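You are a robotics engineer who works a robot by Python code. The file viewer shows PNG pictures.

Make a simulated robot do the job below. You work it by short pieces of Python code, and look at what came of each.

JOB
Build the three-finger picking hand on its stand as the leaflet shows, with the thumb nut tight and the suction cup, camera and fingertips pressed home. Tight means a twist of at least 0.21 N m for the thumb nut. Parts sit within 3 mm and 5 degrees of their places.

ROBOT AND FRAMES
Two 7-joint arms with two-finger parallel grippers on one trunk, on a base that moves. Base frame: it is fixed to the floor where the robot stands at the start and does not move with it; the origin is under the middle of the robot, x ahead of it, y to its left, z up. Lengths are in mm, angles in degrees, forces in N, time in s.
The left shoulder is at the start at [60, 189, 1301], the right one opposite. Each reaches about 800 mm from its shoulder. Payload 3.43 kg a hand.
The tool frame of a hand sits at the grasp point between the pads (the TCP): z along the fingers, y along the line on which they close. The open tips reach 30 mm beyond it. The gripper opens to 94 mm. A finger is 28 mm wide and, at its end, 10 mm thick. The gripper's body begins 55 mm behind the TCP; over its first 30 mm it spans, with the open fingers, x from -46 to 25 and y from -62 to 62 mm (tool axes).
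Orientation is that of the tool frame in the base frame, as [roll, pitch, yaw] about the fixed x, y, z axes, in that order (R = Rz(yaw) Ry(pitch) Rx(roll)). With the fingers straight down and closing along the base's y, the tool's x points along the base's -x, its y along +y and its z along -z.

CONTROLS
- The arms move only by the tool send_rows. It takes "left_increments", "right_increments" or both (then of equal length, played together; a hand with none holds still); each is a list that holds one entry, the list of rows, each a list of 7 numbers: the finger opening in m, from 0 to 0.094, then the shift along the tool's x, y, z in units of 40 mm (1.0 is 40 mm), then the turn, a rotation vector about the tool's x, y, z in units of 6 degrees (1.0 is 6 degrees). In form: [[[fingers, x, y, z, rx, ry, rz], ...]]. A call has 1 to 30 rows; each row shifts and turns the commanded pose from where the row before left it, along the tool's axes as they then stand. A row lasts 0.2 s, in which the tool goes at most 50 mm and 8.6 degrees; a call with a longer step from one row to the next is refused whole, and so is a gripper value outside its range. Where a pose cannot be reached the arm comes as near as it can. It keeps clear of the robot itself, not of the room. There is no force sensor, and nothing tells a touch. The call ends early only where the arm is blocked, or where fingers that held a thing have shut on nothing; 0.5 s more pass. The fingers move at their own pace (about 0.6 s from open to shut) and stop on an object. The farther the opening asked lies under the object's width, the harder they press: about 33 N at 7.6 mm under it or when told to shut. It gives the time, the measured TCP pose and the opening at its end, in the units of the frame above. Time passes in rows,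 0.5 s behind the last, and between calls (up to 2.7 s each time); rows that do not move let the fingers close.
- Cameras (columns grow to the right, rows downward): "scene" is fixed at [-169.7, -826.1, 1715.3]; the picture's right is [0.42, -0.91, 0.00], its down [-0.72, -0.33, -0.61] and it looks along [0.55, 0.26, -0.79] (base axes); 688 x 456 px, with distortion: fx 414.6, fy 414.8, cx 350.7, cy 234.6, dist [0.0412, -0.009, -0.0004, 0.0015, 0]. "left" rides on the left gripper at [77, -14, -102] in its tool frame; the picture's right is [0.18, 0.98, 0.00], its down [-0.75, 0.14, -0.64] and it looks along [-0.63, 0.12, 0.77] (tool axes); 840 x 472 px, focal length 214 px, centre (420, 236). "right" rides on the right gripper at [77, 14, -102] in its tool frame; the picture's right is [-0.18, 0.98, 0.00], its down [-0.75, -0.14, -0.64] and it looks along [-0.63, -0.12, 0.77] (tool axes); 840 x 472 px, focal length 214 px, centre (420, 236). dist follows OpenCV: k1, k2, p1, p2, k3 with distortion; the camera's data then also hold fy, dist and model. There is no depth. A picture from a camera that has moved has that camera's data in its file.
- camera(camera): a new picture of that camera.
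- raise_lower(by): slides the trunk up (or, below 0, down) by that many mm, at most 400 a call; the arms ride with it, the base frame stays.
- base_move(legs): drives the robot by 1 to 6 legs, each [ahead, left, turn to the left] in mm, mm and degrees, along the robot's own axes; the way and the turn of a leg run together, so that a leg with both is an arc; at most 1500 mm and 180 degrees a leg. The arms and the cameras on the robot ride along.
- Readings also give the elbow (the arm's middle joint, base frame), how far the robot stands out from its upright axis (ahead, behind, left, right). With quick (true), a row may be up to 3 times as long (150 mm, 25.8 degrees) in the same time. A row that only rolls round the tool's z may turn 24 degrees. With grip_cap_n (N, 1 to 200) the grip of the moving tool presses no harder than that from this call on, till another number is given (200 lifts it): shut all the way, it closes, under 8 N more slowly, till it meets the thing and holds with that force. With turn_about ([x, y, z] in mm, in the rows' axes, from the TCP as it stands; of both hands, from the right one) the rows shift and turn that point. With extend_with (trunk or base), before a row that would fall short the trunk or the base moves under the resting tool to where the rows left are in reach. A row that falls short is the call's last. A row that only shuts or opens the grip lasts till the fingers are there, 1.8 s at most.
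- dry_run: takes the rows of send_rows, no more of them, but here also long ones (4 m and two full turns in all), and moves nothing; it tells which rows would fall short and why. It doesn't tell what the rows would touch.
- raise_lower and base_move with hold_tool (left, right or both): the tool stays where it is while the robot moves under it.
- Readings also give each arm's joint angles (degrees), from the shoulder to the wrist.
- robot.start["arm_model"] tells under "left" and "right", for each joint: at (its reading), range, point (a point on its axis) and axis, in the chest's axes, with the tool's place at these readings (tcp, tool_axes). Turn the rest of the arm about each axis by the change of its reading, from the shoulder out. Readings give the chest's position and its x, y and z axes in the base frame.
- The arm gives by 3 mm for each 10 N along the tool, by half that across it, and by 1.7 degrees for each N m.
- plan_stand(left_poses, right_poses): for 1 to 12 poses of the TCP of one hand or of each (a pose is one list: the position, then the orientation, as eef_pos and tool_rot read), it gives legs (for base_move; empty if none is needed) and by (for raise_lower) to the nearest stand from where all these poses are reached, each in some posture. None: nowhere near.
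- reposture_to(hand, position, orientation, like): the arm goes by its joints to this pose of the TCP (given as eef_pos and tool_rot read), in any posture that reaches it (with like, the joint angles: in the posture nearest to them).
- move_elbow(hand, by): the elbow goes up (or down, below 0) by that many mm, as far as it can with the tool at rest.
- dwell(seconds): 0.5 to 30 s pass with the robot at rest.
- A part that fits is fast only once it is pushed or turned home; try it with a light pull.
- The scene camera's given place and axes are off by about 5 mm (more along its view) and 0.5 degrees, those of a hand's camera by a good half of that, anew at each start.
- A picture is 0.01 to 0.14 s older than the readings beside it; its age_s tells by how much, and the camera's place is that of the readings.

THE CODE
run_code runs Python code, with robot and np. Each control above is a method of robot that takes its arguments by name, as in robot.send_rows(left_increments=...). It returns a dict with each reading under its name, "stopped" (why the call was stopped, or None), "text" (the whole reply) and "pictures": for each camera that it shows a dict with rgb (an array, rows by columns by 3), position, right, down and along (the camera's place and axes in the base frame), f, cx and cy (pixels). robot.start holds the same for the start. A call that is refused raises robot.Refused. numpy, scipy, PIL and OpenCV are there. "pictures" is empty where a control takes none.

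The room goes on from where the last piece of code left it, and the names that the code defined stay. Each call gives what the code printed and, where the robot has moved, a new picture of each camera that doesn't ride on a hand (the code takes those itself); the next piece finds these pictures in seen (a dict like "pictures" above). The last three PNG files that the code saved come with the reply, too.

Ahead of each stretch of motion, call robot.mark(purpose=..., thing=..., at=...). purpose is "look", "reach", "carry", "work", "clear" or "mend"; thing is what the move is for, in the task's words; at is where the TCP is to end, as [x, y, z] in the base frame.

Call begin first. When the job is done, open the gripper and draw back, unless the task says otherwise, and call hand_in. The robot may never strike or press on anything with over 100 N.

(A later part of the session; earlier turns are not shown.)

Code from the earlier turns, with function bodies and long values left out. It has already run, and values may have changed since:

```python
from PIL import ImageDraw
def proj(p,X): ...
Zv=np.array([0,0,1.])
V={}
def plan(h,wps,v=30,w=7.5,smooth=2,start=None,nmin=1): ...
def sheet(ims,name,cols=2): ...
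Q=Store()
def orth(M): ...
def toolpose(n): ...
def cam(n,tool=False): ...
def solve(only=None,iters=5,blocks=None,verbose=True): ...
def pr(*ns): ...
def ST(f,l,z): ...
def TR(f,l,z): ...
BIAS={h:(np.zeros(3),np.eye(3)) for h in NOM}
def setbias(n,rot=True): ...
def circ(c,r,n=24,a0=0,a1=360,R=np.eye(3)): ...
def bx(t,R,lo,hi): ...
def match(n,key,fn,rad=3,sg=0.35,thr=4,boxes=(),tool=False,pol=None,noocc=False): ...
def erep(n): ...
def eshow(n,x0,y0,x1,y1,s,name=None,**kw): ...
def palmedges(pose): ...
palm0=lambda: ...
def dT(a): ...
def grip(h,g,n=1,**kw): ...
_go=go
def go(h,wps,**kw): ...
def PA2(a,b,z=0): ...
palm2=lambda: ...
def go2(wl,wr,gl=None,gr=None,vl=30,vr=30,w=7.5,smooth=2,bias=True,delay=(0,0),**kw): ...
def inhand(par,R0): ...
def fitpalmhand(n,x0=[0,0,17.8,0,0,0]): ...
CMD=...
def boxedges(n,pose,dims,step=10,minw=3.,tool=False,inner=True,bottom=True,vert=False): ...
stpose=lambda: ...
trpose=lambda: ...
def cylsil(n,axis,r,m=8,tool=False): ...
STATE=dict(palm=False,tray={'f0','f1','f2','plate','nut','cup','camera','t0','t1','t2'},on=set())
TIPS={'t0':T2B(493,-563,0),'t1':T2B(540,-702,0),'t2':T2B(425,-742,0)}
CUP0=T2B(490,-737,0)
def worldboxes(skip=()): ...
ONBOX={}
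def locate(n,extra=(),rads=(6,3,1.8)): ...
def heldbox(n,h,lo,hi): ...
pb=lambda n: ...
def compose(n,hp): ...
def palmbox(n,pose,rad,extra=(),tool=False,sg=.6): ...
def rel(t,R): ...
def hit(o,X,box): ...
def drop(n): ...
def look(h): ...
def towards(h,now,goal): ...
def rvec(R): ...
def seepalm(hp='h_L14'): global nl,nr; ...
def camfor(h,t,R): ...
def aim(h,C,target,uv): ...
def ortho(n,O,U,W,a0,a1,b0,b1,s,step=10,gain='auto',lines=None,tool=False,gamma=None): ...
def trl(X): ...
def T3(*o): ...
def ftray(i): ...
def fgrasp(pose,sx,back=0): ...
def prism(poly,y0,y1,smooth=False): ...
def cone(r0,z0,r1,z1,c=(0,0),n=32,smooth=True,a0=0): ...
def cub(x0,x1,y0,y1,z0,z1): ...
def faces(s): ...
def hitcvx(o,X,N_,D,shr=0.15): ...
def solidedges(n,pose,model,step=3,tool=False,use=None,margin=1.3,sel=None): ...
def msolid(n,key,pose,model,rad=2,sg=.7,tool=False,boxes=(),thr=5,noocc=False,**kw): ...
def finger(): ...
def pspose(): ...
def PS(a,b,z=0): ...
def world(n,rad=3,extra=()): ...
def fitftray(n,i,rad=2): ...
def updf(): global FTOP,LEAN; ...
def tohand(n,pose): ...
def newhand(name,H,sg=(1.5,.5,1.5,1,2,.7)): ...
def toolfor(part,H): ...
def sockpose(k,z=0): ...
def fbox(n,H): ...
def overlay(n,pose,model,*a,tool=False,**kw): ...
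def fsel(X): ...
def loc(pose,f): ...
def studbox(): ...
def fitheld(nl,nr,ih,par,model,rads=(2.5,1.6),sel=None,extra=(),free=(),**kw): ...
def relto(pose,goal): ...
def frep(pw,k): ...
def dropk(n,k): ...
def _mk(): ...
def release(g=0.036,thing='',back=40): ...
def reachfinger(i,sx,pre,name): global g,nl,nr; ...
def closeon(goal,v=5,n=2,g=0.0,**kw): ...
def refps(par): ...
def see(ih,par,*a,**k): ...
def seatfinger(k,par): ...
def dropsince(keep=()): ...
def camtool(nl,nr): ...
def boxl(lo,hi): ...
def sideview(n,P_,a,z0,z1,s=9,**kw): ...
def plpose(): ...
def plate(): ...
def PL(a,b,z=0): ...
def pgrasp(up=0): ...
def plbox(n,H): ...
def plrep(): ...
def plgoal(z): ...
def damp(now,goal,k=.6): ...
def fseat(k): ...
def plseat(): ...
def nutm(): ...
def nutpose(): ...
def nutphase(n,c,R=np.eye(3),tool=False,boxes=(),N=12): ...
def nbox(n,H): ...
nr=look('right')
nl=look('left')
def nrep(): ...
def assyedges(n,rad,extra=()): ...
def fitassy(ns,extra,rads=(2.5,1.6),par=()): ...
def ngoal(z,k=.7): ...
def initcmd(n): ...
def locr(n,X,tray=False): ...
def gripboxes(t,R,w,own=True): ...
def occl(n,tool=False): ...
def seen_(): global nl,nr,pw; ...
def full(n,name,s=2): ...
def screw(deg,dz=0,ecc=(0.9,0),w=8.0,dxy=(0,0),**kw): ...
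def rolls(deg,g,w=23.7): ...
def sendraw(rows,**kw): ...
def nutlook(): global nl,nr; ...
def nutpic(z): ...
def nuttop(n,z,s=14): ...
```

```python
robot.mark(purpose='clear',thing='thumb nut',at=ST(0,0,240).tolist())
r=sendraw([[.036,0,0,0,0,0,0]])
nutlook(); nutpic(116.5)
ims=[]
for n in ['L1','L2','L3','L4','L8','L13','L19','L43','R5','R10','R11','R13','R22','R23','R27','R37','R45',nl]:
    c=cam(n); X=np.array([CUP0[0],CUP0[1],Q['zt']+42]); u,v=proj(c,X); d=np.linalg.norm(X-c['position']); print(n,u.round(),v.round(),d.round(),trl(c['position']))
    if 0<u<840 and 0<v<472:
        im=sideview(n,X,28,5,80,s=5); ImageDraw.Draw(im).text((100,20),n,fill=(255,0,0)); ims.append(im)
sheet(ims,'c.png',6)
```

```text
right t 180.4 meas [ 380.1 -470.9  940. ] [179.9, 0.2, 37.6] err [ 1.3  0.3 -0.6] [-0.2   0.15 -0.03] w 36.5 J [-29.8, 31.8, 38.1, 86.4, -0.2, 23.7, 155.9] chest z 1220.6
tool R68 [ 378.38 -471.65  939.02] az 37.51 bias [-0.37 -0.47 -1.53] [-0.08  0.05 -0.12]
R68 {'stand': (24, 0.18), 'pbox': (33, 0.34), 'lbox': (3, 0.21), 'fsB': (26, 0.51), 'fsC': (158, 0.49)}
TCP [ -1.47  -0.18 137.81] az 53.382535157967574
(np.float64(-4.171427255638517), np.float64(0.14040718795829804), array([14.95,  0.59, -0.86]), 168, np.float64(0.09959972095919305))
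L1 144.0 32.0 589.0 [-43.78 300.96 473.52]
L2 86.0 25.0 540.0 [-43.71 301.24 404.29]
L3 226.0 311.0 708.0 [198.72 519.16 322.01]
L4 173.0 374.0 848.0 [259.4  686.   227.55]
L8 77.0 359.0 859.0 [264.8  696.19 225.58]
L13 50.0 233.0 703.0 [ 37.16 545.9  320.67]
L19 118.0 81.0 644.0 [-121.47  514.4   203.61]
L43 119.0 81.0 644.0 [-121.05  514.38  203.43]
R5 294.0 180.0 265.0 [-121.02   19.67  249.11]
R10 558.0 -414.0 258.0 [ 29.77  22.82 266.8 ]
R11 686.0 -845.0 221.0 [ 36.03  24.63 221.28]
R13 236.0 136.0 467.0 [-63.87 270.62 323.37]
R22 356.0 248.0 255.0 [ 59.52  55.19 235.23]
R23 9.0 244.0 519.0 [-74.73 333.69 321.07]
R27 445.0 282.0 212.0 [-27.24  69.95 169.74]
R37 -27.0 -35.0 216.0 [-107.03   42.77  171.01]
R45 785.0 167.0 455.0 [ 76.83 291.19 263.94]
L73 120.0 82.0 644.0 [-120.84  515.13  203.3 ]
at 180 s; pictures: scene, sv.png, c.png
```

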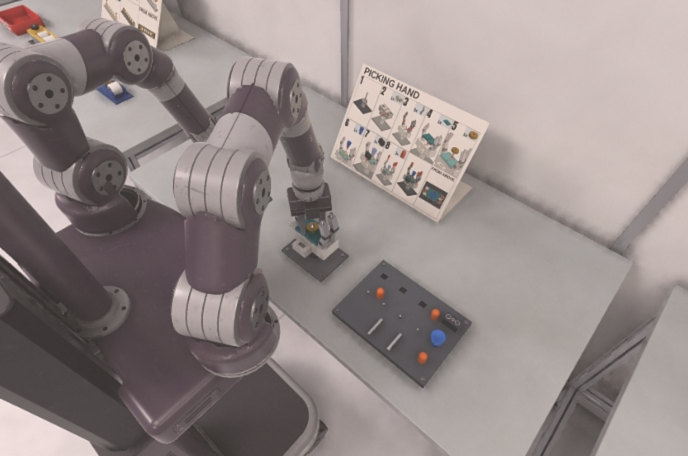

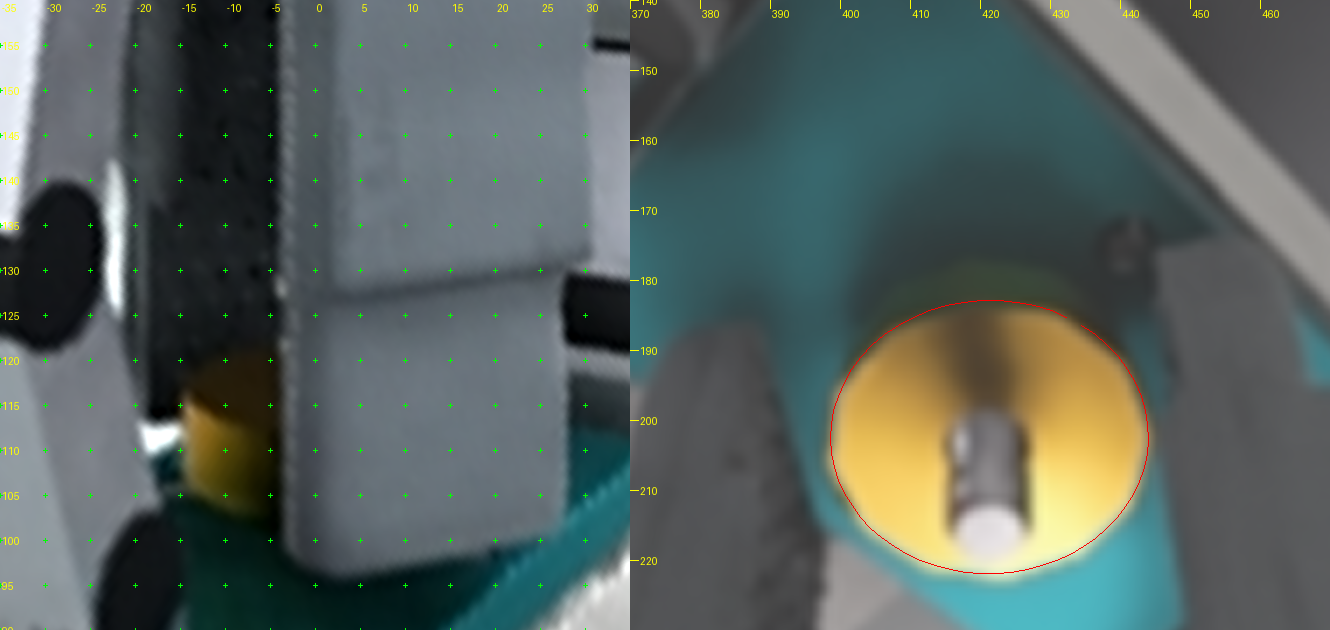

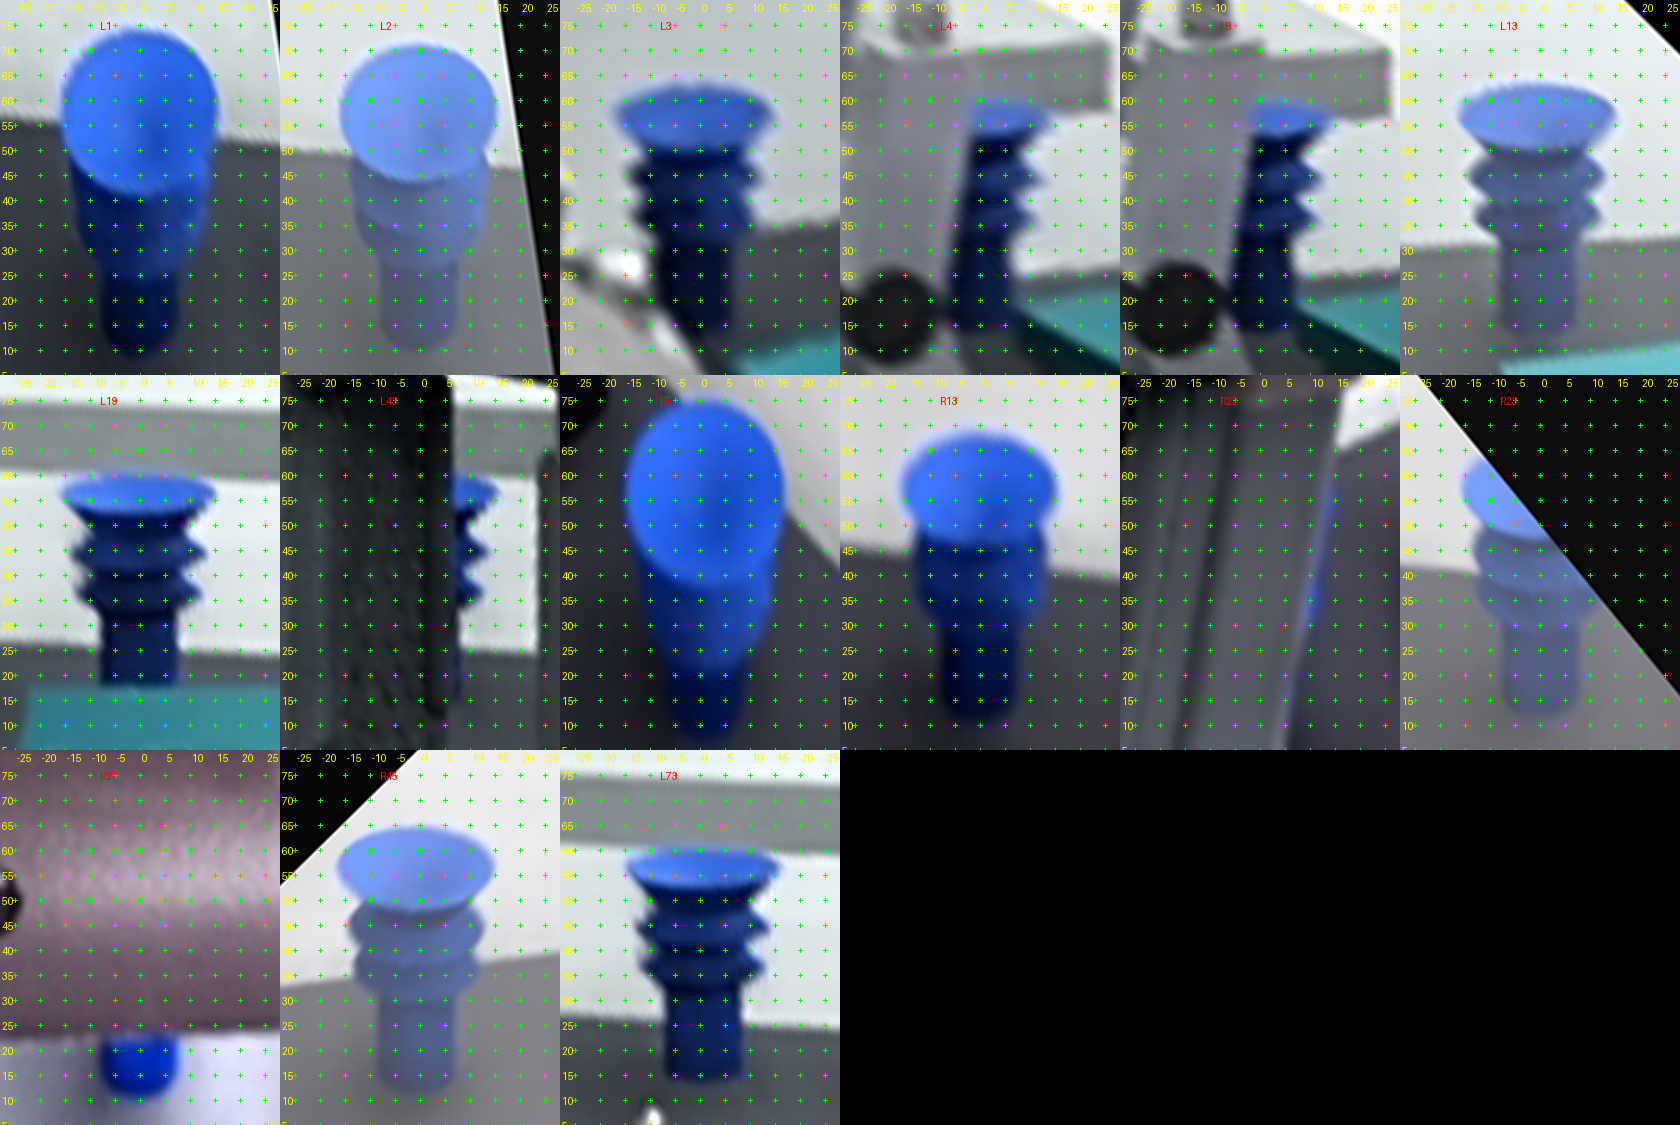

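```python
robot.mark(purpose='work',thing='thumb nut',at=ST(0,0,138).tolist())
r=sendraw([[0,0,0,0,0,0,0],[0,0,0,0,0,0,0]]+[[0,0,0,-2.5/40,0,0,.6/6]]*3)
nutlook(); nutpic(116.5)
sheet([nuttop(nr,116.5),sideview(nl,ST(0,0,0),22,95,130,s=16,gamma=.55)],'t.png')
```

```text
right t 182.0 meas [ 380.7 -473.1  940.7] [180.0, 0.2, 35.3] err [ 2.  -1.9 -7.4] [-0.12  0.21 -0.53] w 28.6 J [-29.7, 31.3, 38.1, 86.7, -0.2, 23.9, 158.1] chest z 1221.3
tool R69 [ 378.98 -472.41  940.6 ] az 35.1 bias [ 0.24 -1.23 -7.45] [-0.08  0.13 -0.73]
R69 {'stand': (26, 0.25), 'pbox': (35, 0.24), 'fsA': (25, 0.56), 'fsB': (13, 0.48), 'fsC': (168, 0.48)}
TCP [ -0.68  -0.74 139.4 ] az 50.96941290396139
(np.float64(-2.951435612648366), np.float64(0.19063341142140255), array([15.  ,  0.57,  0.02]), 110, np.float64(0.10915160803587813))
at 182 s; pictures: scene, sv.png, t.png
```

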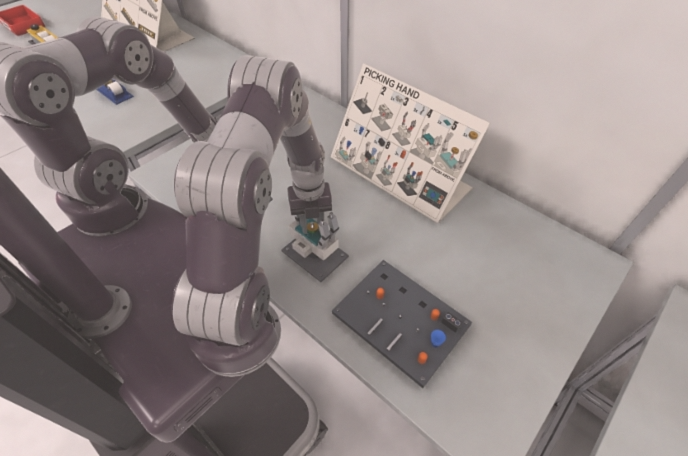

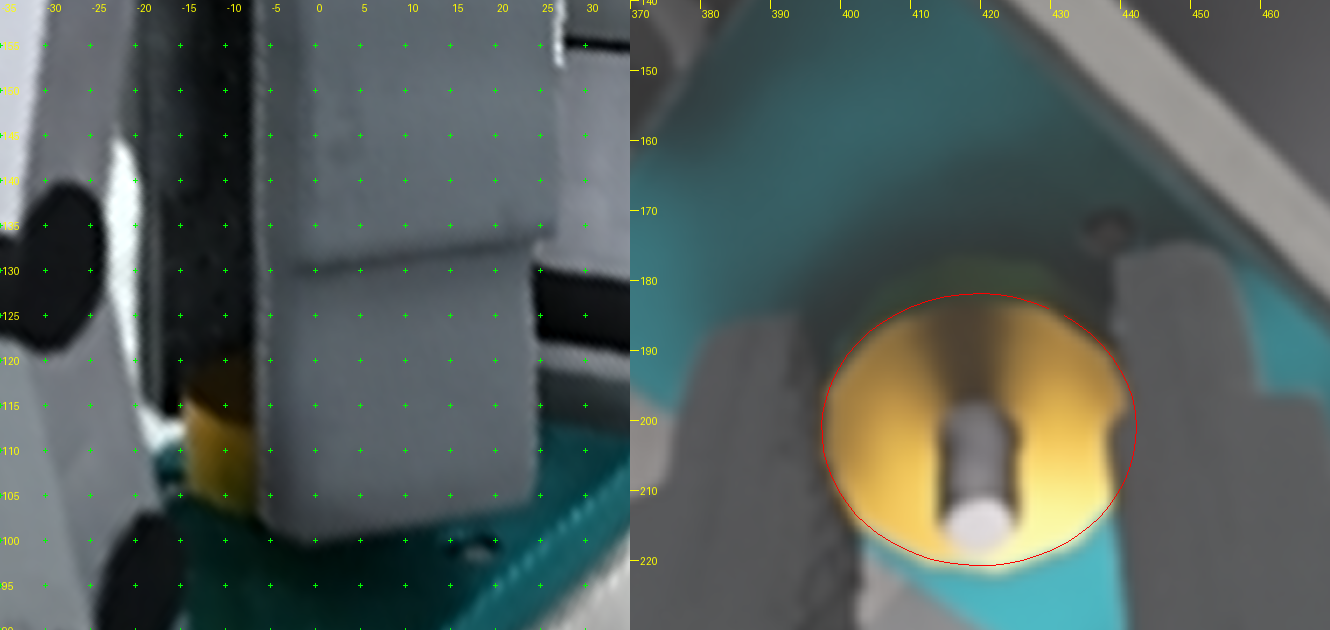

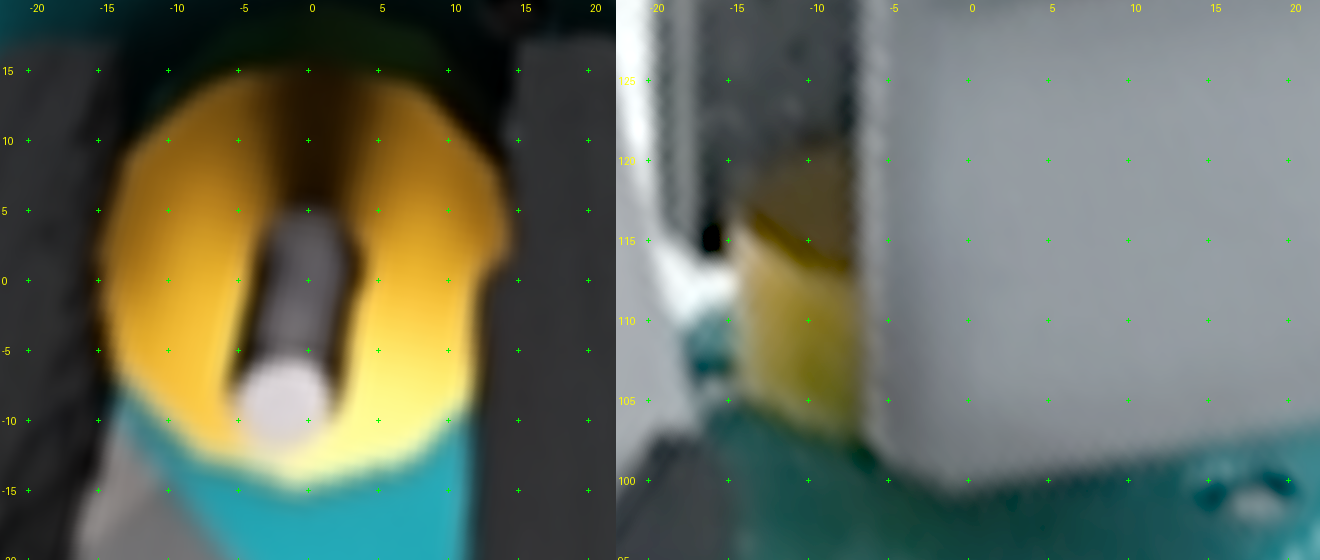

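```python
nutlook()
```

```text
tool R70 [ 378.99 -472.41  940.61] az 35.1 bias [ 0.24 -1.23 -7.45] [-0.08  0.14 -0.73]
R70 {'stand': (26, 0.24), 'pbox': (35, 0.24), 'fsA': (25, 0.56), 'fsB': (13, 0.48), 'fsC': (167, 0.48)}
TCP [ -0.67  -0.74 139.4 ] az 50.96752138415728
at 182 s; pictures: none, as the robot has not moved
```

```python
print(trl(CUP0), [trl(TIPS[k]) for k in TIPS])
Q.add('cup',[11,-97.],np.array([3,3.]),True)
Q.add('cupd',[8,17,12.5,21.5,9,26,13.5,30,10,34.5,16,41.5],np.ones(12)*1.0,True)
def cupm():
    d=Q['cupd']; P_=[(d[0],0)]+[(d[i],d[i+1]) for i in range(0,12,2)]
    return [cone(a[0],a[1],b[0],b[1]) for a,b in zip(P_[:-1],P_[1:])]
cuptray=lambda:(TR(Q['cup'][0],Q['cup'][1],15),np.eye(3))
def cupsel(X):
    r=np.hypot(X[:,0],X[:,1]); return (X[:,2]<14)|(r>11.5)
NS=['R5','R13','R45','L19','L73','L1','L2','L13','R27']
for rad in (2.5,1.6,1.3):
    for n in NS: msolid(n,'cup',cuptray,cupm,rad,sg=.7,sel=(lambda X:cupsel(X)&(X[:,2]>4)) if n=='L19' else ((lambda X:X[:,2]<8) if n=='R27' else cupsel),noocc=(n=='R27'))
    solve(only=['cup','cupd'],iters=2,verbose=False,blocks=lambda k:k[2]=='cup')
pr('cup','cupd')
ims=[]
for n in NS:
    u,v=proj(cam(n),cuptray()[0]+Zv*22); ims.append(eshow(n,u-32,v-28,u+32,v+28,7,gain='auto'))
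sheet(ims,'c.png',4)
```

```text
[  -5.49  -97.89 -801.21] [array([  -2.3 ,   76.1 , -801.21]), array([  44.55,  -62.95, -801.21]), array([ -70.5 , -102.82, -801.21])]
cup [10.97, -97.76] +- [0.11, 0.24]
cupd [8.19, 16.38, 13.59, 21.37, 9.93, 24.97, 14.05, 28.78, 10.07, 34.63, 17.37, 41.06] +- [0.15, 0.95, 0.18, 0.18, 0.87, 0.84, 0.16, 0.16, 0.8, 0.75, 0.14, 0.15]
at 182 s; pictures: c.png
```

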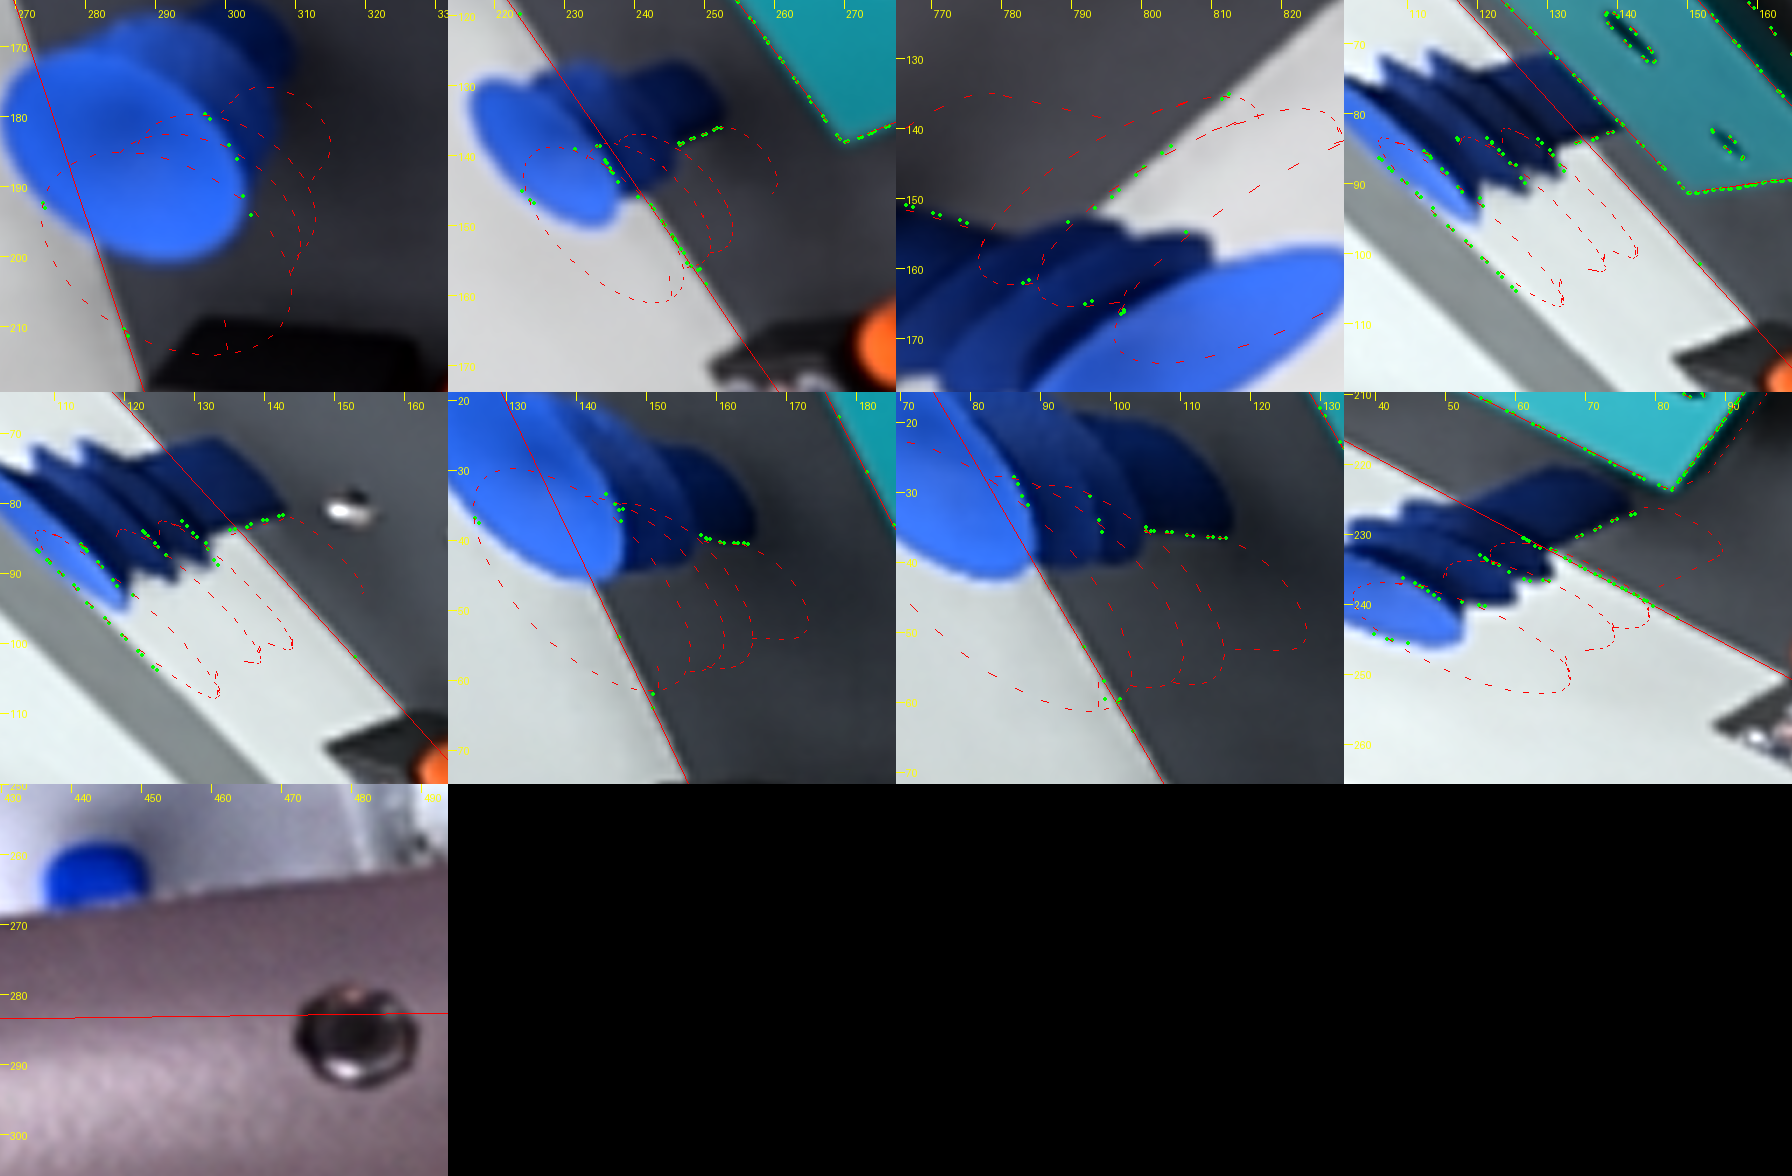

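```python
Q.add('cup',[-5,-97.5],np.array([3,3.]),True)
Q.add('cupd',[8,17,12.5,21.5,9,26,13.5,30,10,34.5,16,41.5],np.ones(12)*1.0,True)
for rad in (2.5,1.6,1.3):
    for n in NS: msolid(n,'cup',cuptray,cupm,rad,sg=.7,sel=(lambda X:cupsel(X)&(X[:,2]>4)) if n=='L19' else ((lambda X:X[:,2]<6) if n=='R27' else cupsel),noocc=(n=='R27'))
    solve(only=['cup','cupd'],iters=2,verbose=False,blocks=lambda k:k[2]=='cup')
pr('cup','cupd')
ims=[]
for n in NS:
    u,v=proj(cam(n),cuptray()[0]+Zv*22); ims.append(eshow(n,u-32,v-28,u+32,v+28,7,gain='auto'))
sheet(ims,'c.png',4)
```

```text
cup [-5.04, -100.04] +- [0.03, 0.06]
cupd [7.72, 17.34, 12.82, 20.91, 8.36, 25.38, 13.76, 28.85, 9.2, 33.68, 15.95, 40.87] +- [0.06, 0.68, 0.04, 0.07, 0.72, 0.62, 0.04, 0.06, 0.44, 0.48, 0.04, 0.06]
at 182 s; pictures: c.png
```

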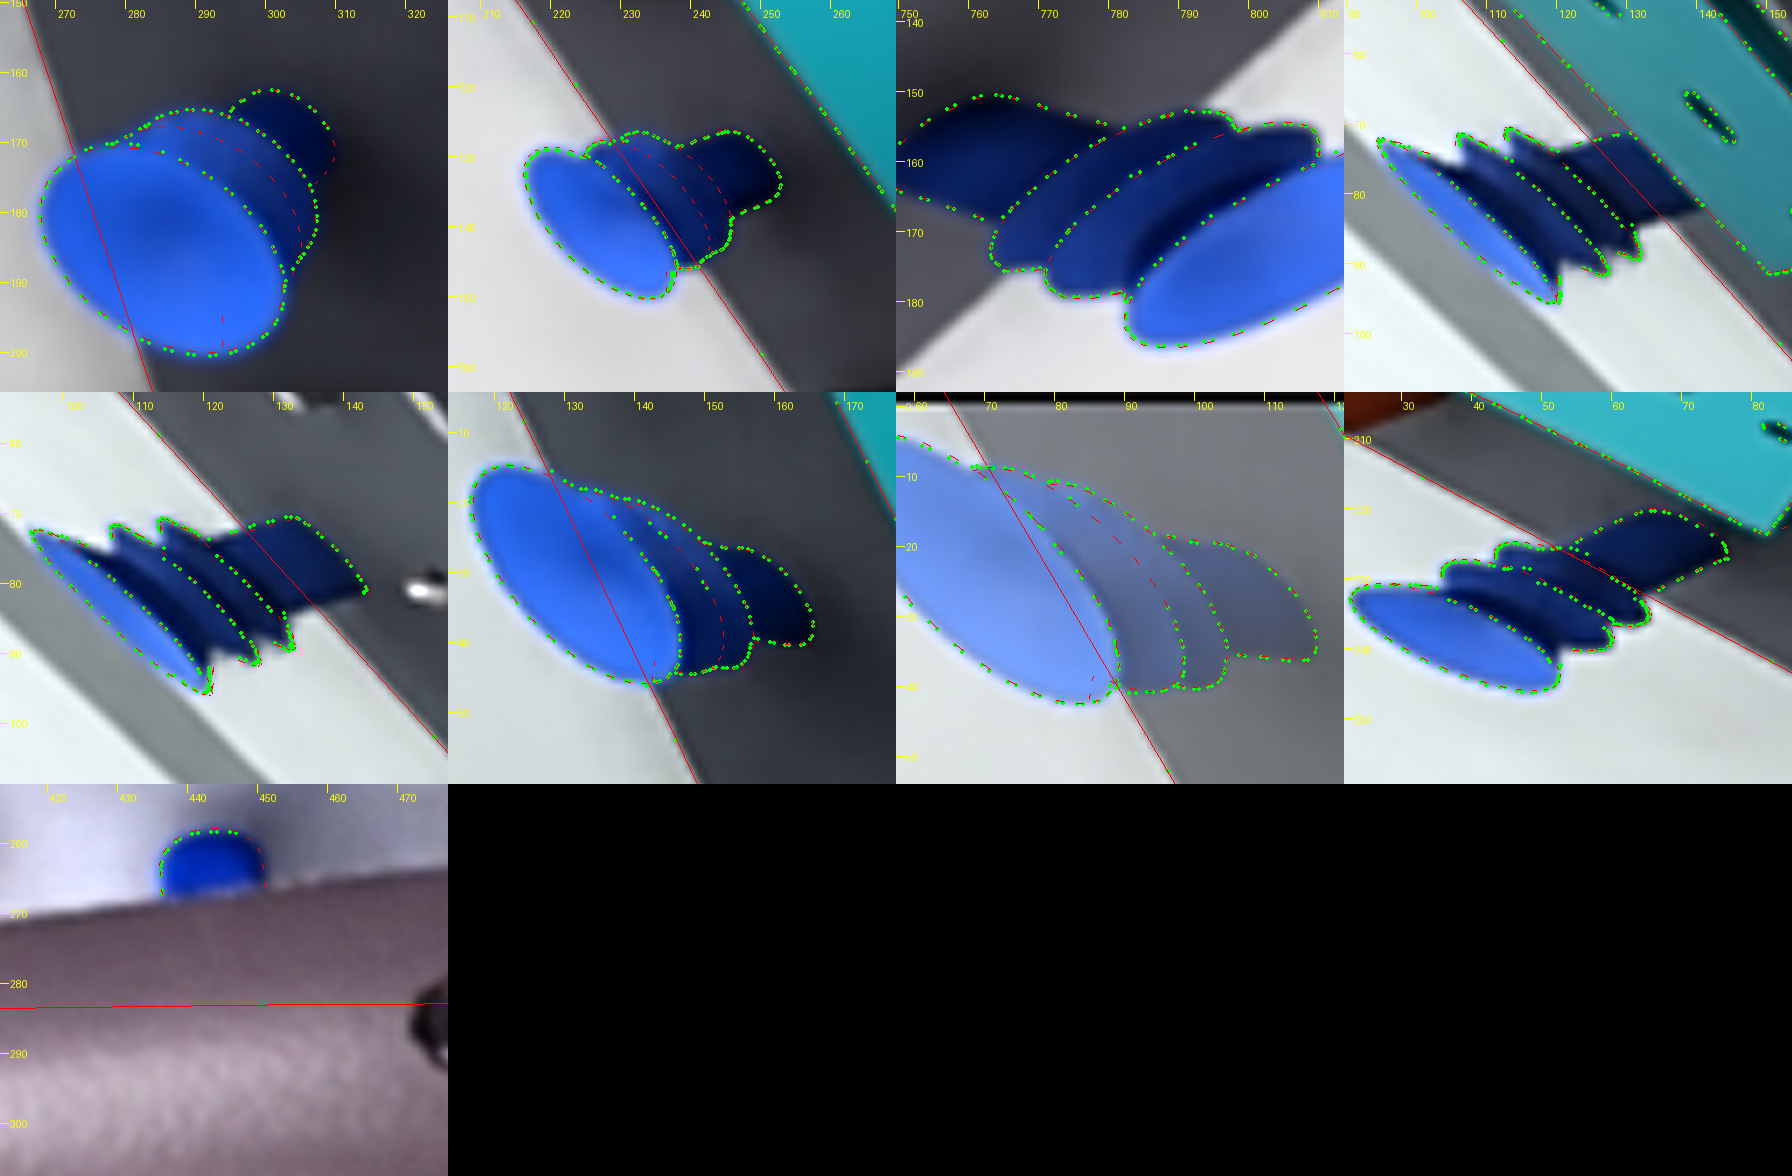

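```python
CUP0=cuptray()[0]*[1,1,0]
ONBOX['nut']=[([-16,-16,102],[16,16,118])]; STATE['on'].append('nut') if isinstance(STATE['on'],list) else STATE['on'].add('nut')
BIAS['right']=(np.array([.6,-.9,-1.1]),np.eye(3))
b=BIAS['right'][0]
wps=[(ST(0,0,165)-b,dT(53),14),(ST(0,0,246)-b,dT(85),25),(ST(-2,-150,235)-b,dT(130),40),(TR(-5,-92,150)-b,dT(183),40),(TR(-5,-100,100)-b,dT(190),22)]
P_=plan('right',wps,30,8.2,2); g=[.036 if rel(p,R)[0][1]>-30 else .046 for p,R in P_]
print(len(P_),[np.round(rel(p,R)[0]).tolist() for p,R in P_])
_go('right',wps,g=g,w=8.2,dry=True)
robot.mark(purpose='clear',thing='thumb nut',at=ST(0,0,246).tolist()); grip('right',.036,1)
robot.mark(purpose='reach',thing='suction cup',at=TR(-5,-100,71).tolist())
go('right',wps,g=g,w=8.2)
nr=look('right'); initcmd(nr); locate(nr); setbias(nr); erep(nr)
nl=look('left'); V[nl]['mate']=nr; locate(nl); erep(nl)
for rad in (2.5,1.5):
    msolid(nr,'cup',cuptray,cupm,rad,sg=.7,sel=cupsel); solve(only=['cup','cupd','v_'+nr],iters=2,verbose=False,blocks=lambda k:k[2]=='cup' or k[1]==nr)
pr('cup','cupd'); setbias(nr); print(tohand(nr,cuptray()))
eshow(nr,250,40,600,280,4,'r.png'); sideview(nl,ST(0,0,0),75,50,210,s=7).save('sv.png')
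```

```text
21 [[-1.0, 0.0, 154.0], [-1.0, 1.0, 169.0], [-1.0, 1.0, 188.0], [-1.0, 1.0, 208.0], [-1.0, 1.0, 229.0], [-1.0, -7.0, 242.0], [-1.0, -29.0, 245.0], [-2.0, -55.0, 243.0], [-2.0, -82.0, 241.0], [-2.0, -109.0, 239.0], [-3.0, -135.0, 237.0], [-3.0, -166.0, 230.0], [-3.0, -201.0, 217.0], [-4.0, -236.0, 204.0], [-4.0, -271.0, 191.0], [-5.0, -306.0, 179.0], [-5.0, -341.0, 166.0], [-6.0, -370.0, 151.0], [-6.0, -384.0, 133.0], [-6.0, -387.0, 112.0], [-6.0, -389.0, 101.0]]
21 rows
every row is in reach
right t 183.7 meas [ 380.7 -471.3  947.3] [179.8, -0.2, 35.6] err [ 2.  -0.1 -0.8] [-0.05 -0.23 -0.23] w 36.1 J [-29.7, 30.7, 37.9, 87.0, 0.1, 24.1, 157.3] chest z 1222.2
right t 189.0 meas [ 268.8 -844.3  897.9] [-179.9, 0.1, 173.9] err [ 1.   0.3 -4.4] [-0.11 -0.09 -0.23] w 46.2 J [30.3, 39.7, 39.2, 81.4, 0.2, 19.4, -41.0] chest z 1228.4
tool R71 [ 268.92 -844.24  899.8 ] az 173.88 bias [ 1.07  0.31 -2.51] [-0.05 -0.12 -0.25]
R71 {'stand': (43, 0.23), 'tray': (45, 0.09)}
L76 {'stand': (54, 0.16), 'tray': (15, 0.25), 'pbox': (49, 0.51), 'lbox': (25, 0.38), 'palm': (14, 0.16)}
cup [-5.05, -100.06] +- [0.03, 0.06]
cupd [7.71, 17.35, 12.84, 20.9, 8.29, 25.41, 13.82, 28.84, 9.1, 33.62, 16.02, 40.88] +- [0.06, 0.68, 0.04, 0.07, 0.72, 0.62, 0.04, 0.06, 0.44, 0.48, 0.04, 0.06]
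tool R71 [ 269.09 -844.25  899.78] az 173.9 bias [ 1.25  0.31 -2.52] [-0.03 -0.06 -0.23]
(array([ 0.67, -1.28, 83.58]), array([[-0.99,  0.11, -0.  ],
       [ 0.11,  0.99, -0.  ],
       [ 0.  , -0.  , -1.  ]]))
at 189 s; pictures: scene, r.png, sv.png
```

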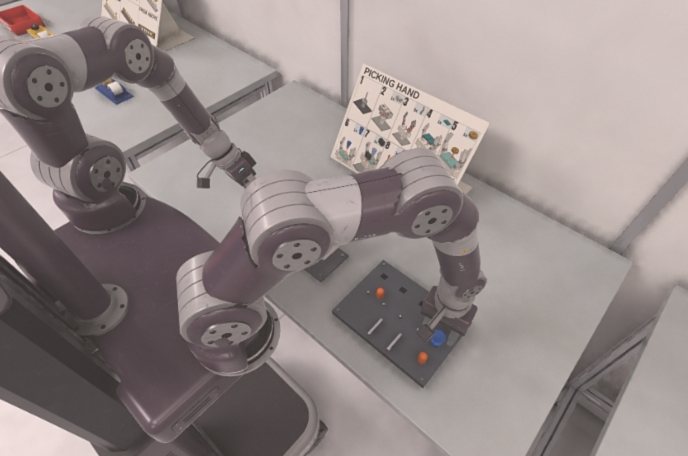

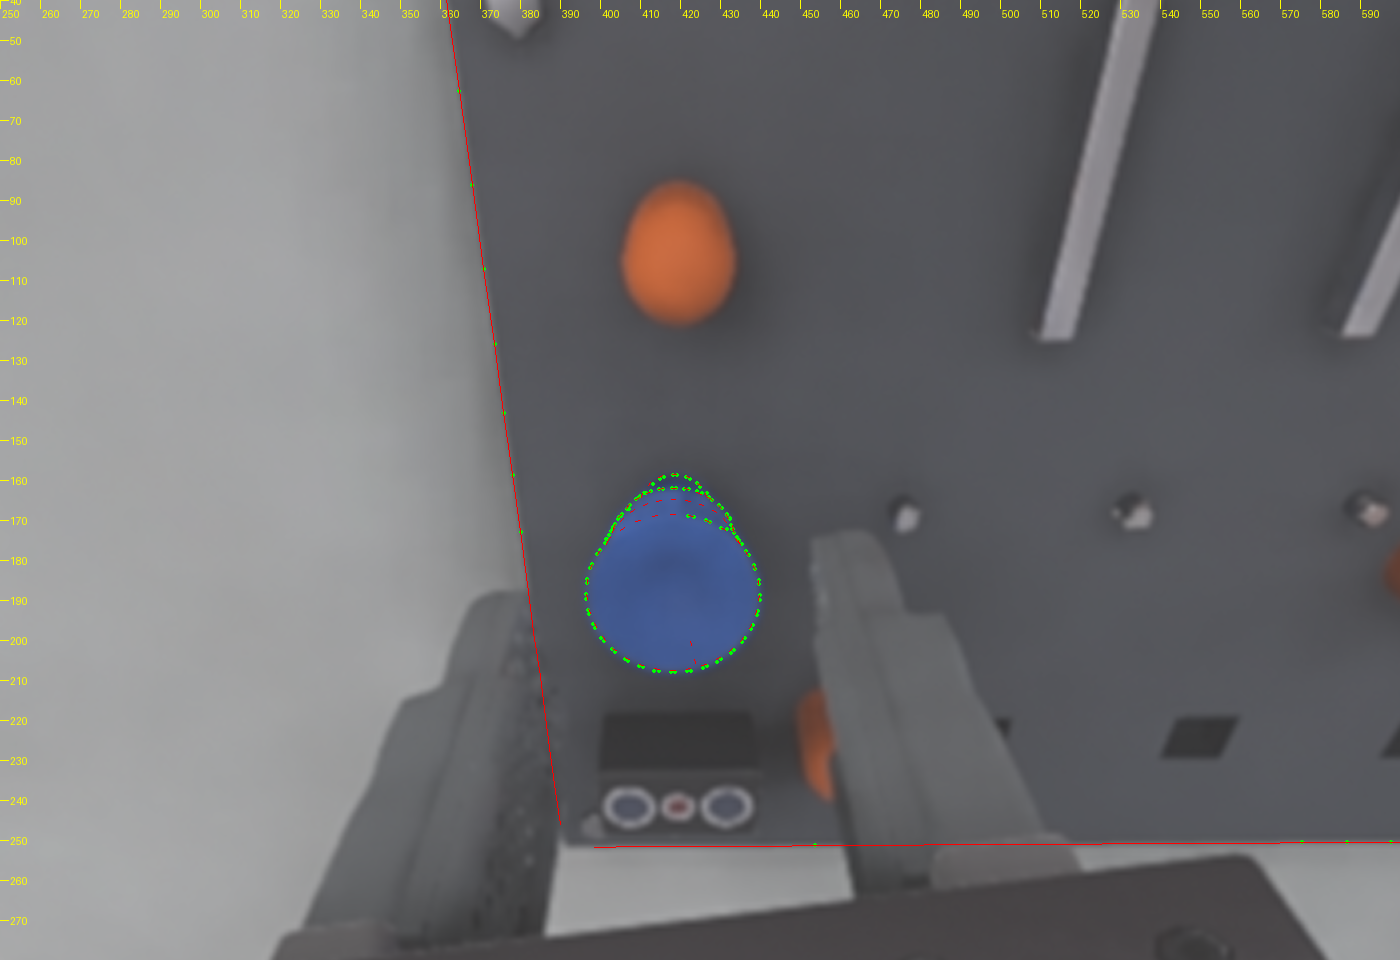

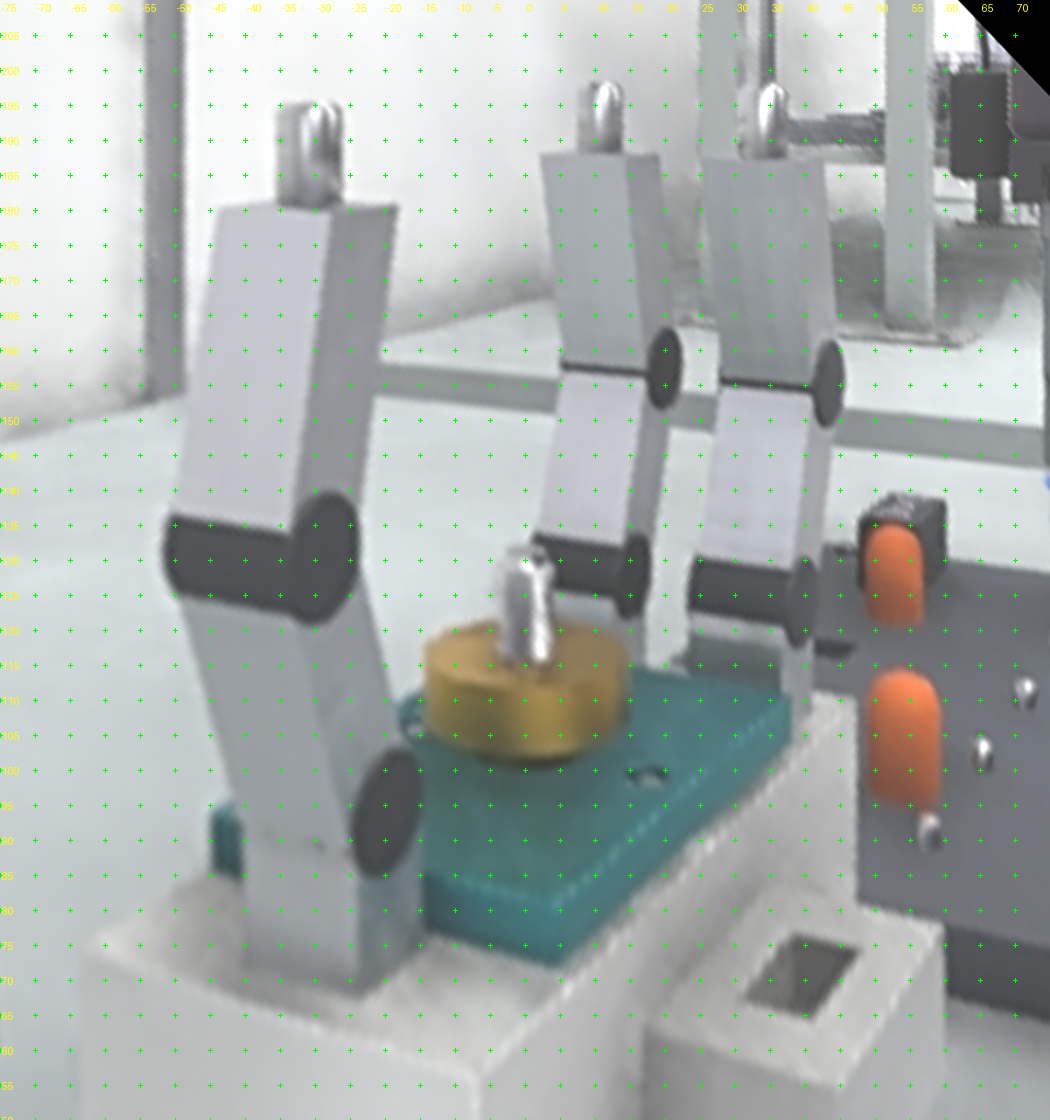

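```python
G=(cuptray()[0]+Zv*56,dT(190))
robot.mark(purpose='reach',thing='suction cup',at=G[0].tolist())
now=toolpose(nr); go('right',[towards('right',now,damp(now,G,.7))],v=12,g=.040)
def traylook(key,pose,model,par,sel=None):
    global nr
    nr=look('right'); initcmd(nr); locate(nr)
    for rad in (2.5,1.5):
        msolid(nr,key,pose,model,rad,sg=.7,sel=sel); solve(only=list(par)+['v_'+nr],iters=2,verbose=False,blocks=lambda k:k[2]==key or k[1]==nr)
    pr(*par); setbias(nr); erep(nr); t,R=tohand(nr,pose()); print('in hand',t,'axis',np.degrees(R[:2,2]))
traylook('cup',cuptray,cupm,['cup'],cupsel)
eshow(nr,320,100,520,270,6,'r.png')
```

```text
right t 190.3 meas [ 268.1 -845.2  872.3] [-180.0, 0.1, 173.9] err [ 0.7  0.2 -2.4] [-0.03 -0.14 -0.39] w 40.3 J [30.7, 44.4, 39.6, 78.3, 0.2, 17.6, -41.4] chest z 1228.4
cup [-5.06, -100.07] +- [0.02, 0.03]
tool R72 [ 267.5  -845.57  872.29] az 173.89 bias [ 0.15 -0.13 -2.44] [ 0.03 -0.07 -0.4 ]
R72 {'stand': (30, 0.19), 'tray': (37, 0.16), 'cup': (128, 0.36)}
in hand [-0.84  0.11 56.08] axis [-0.02  0.05]
at 190 s; pictures: scene, r.png
```

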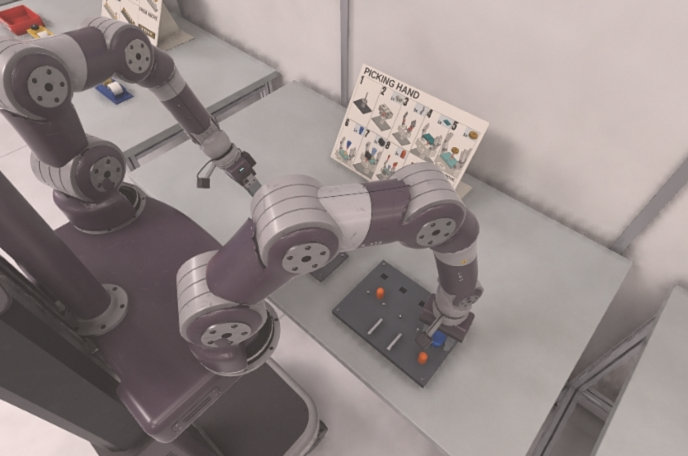

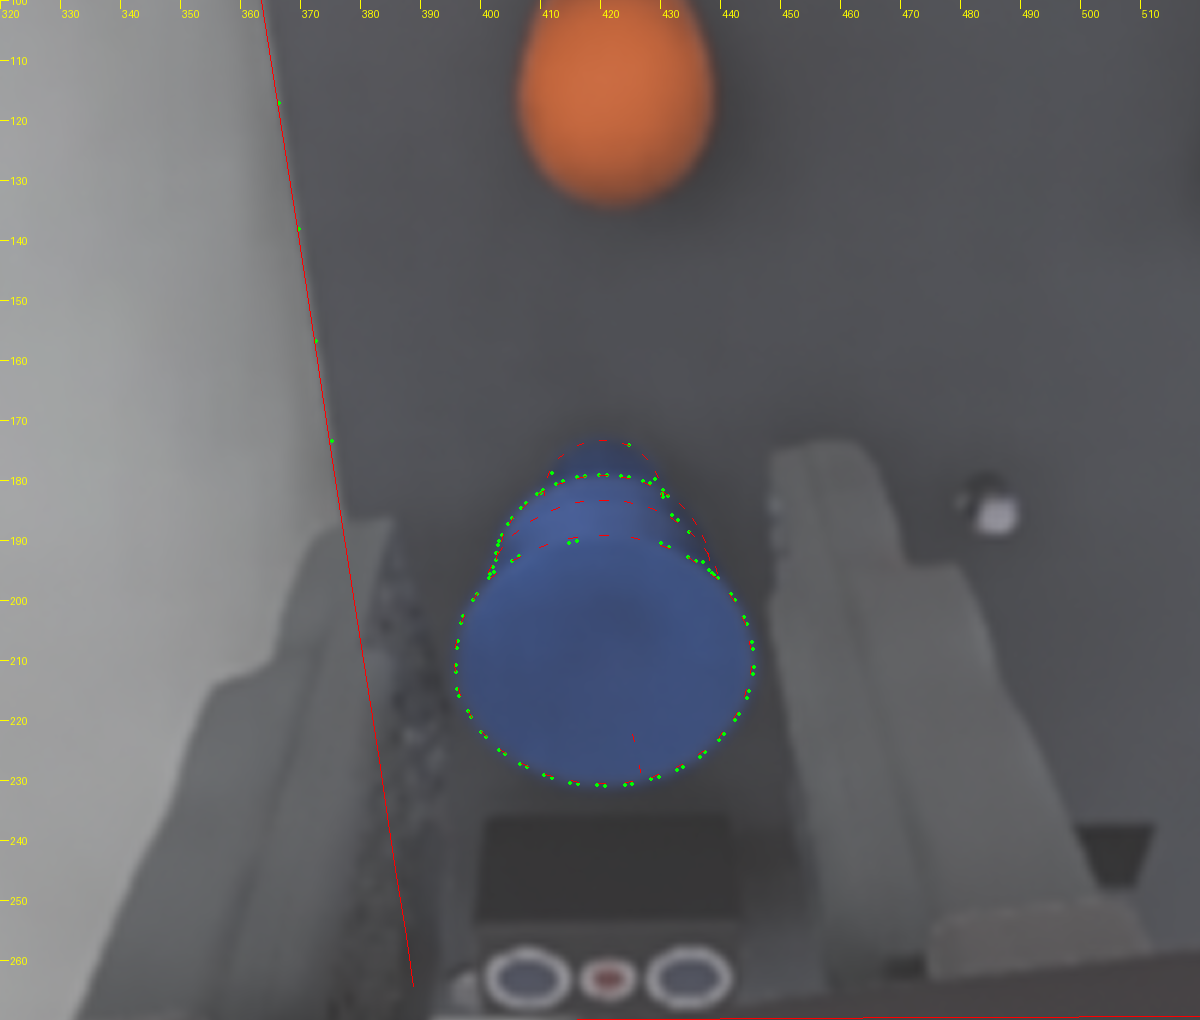

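```python
H0=tohand(nr,cuptray()); ihc=newhand('h_cup',H0,sg=(1.5,1.5,1.,3,3,.01))
grip('right',0.,1)
robot.mark(purpose='carry',thing='suction cup',at=ST(0,0,172.5).tolist())
p,R=CMD['right']; go('right',[(p+Zv*8,None,5),(p+Zv*35,None,14)])
STATE['tray'].remove('cup')
def cupbox(n,H):
    T,W=toolpose(n); return [bx(T+W@H[0],W@H[1],[-10,-10,-1],[10,10,18]),bx(T+W@H[0],W@H[1],[-17,-17,17],[17,17,43])]
nr=look('right'); initcmd(nr); locate(nr,cupbox(nr,ihc()))
nl=look('left'); V[nl]['mate']=nr; locate(nl,cupbox(nr,ihc()))
fitheld(nl,nr,ihc,'h_cup',cupm,rads=(3,2,1.5),sel=cupsel); pr('h_cup'); setbias(nr)
u,v=proj(cam(nl),compose(nr,ihc)()[0]+Zv*22)
sheet([eshow(nr,350,120,490,250,6),eshow(nl,u-45,v-42,u+45,v+42,9)],'r.png')
```

```text
right t 190.8 meas [ 268.5 -845.1  872.4] [-180.0, 0.0, 173.9] err [ 1.1  0.3 -2.3] [-0.02 -0.04 -0.39] w 29.9 J [30.6, 44.5, 39.5, 78.2, 0.0, 17.7, -41.2] chest z 1228.4
right t 192.2 meas [ 268.2 -845.8  907.9] [-180.0, 0.0, 174.0] err [ 0.8 -0.4 -1.8] [-0.02 -0.04 -0.29] w 29.9 J [30.6, 38.5, 38.9, 82.2, 0.1, 20.3, -41.3] chest z 1228.4
h_cup [0.03, 0.48, 55.3, -0.6, 0.51, -0.0] +- [0.22, 0.18, 0.29, 0.37, 0.31, 0.01]
tool R73 [ 267.6  -845.57  907.28] az 173.9 bias [ 0.25 -0.14 -2.45] [ 0.08 -0.03 -0.39]
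at 192 s; pictures: scene, r.png
```

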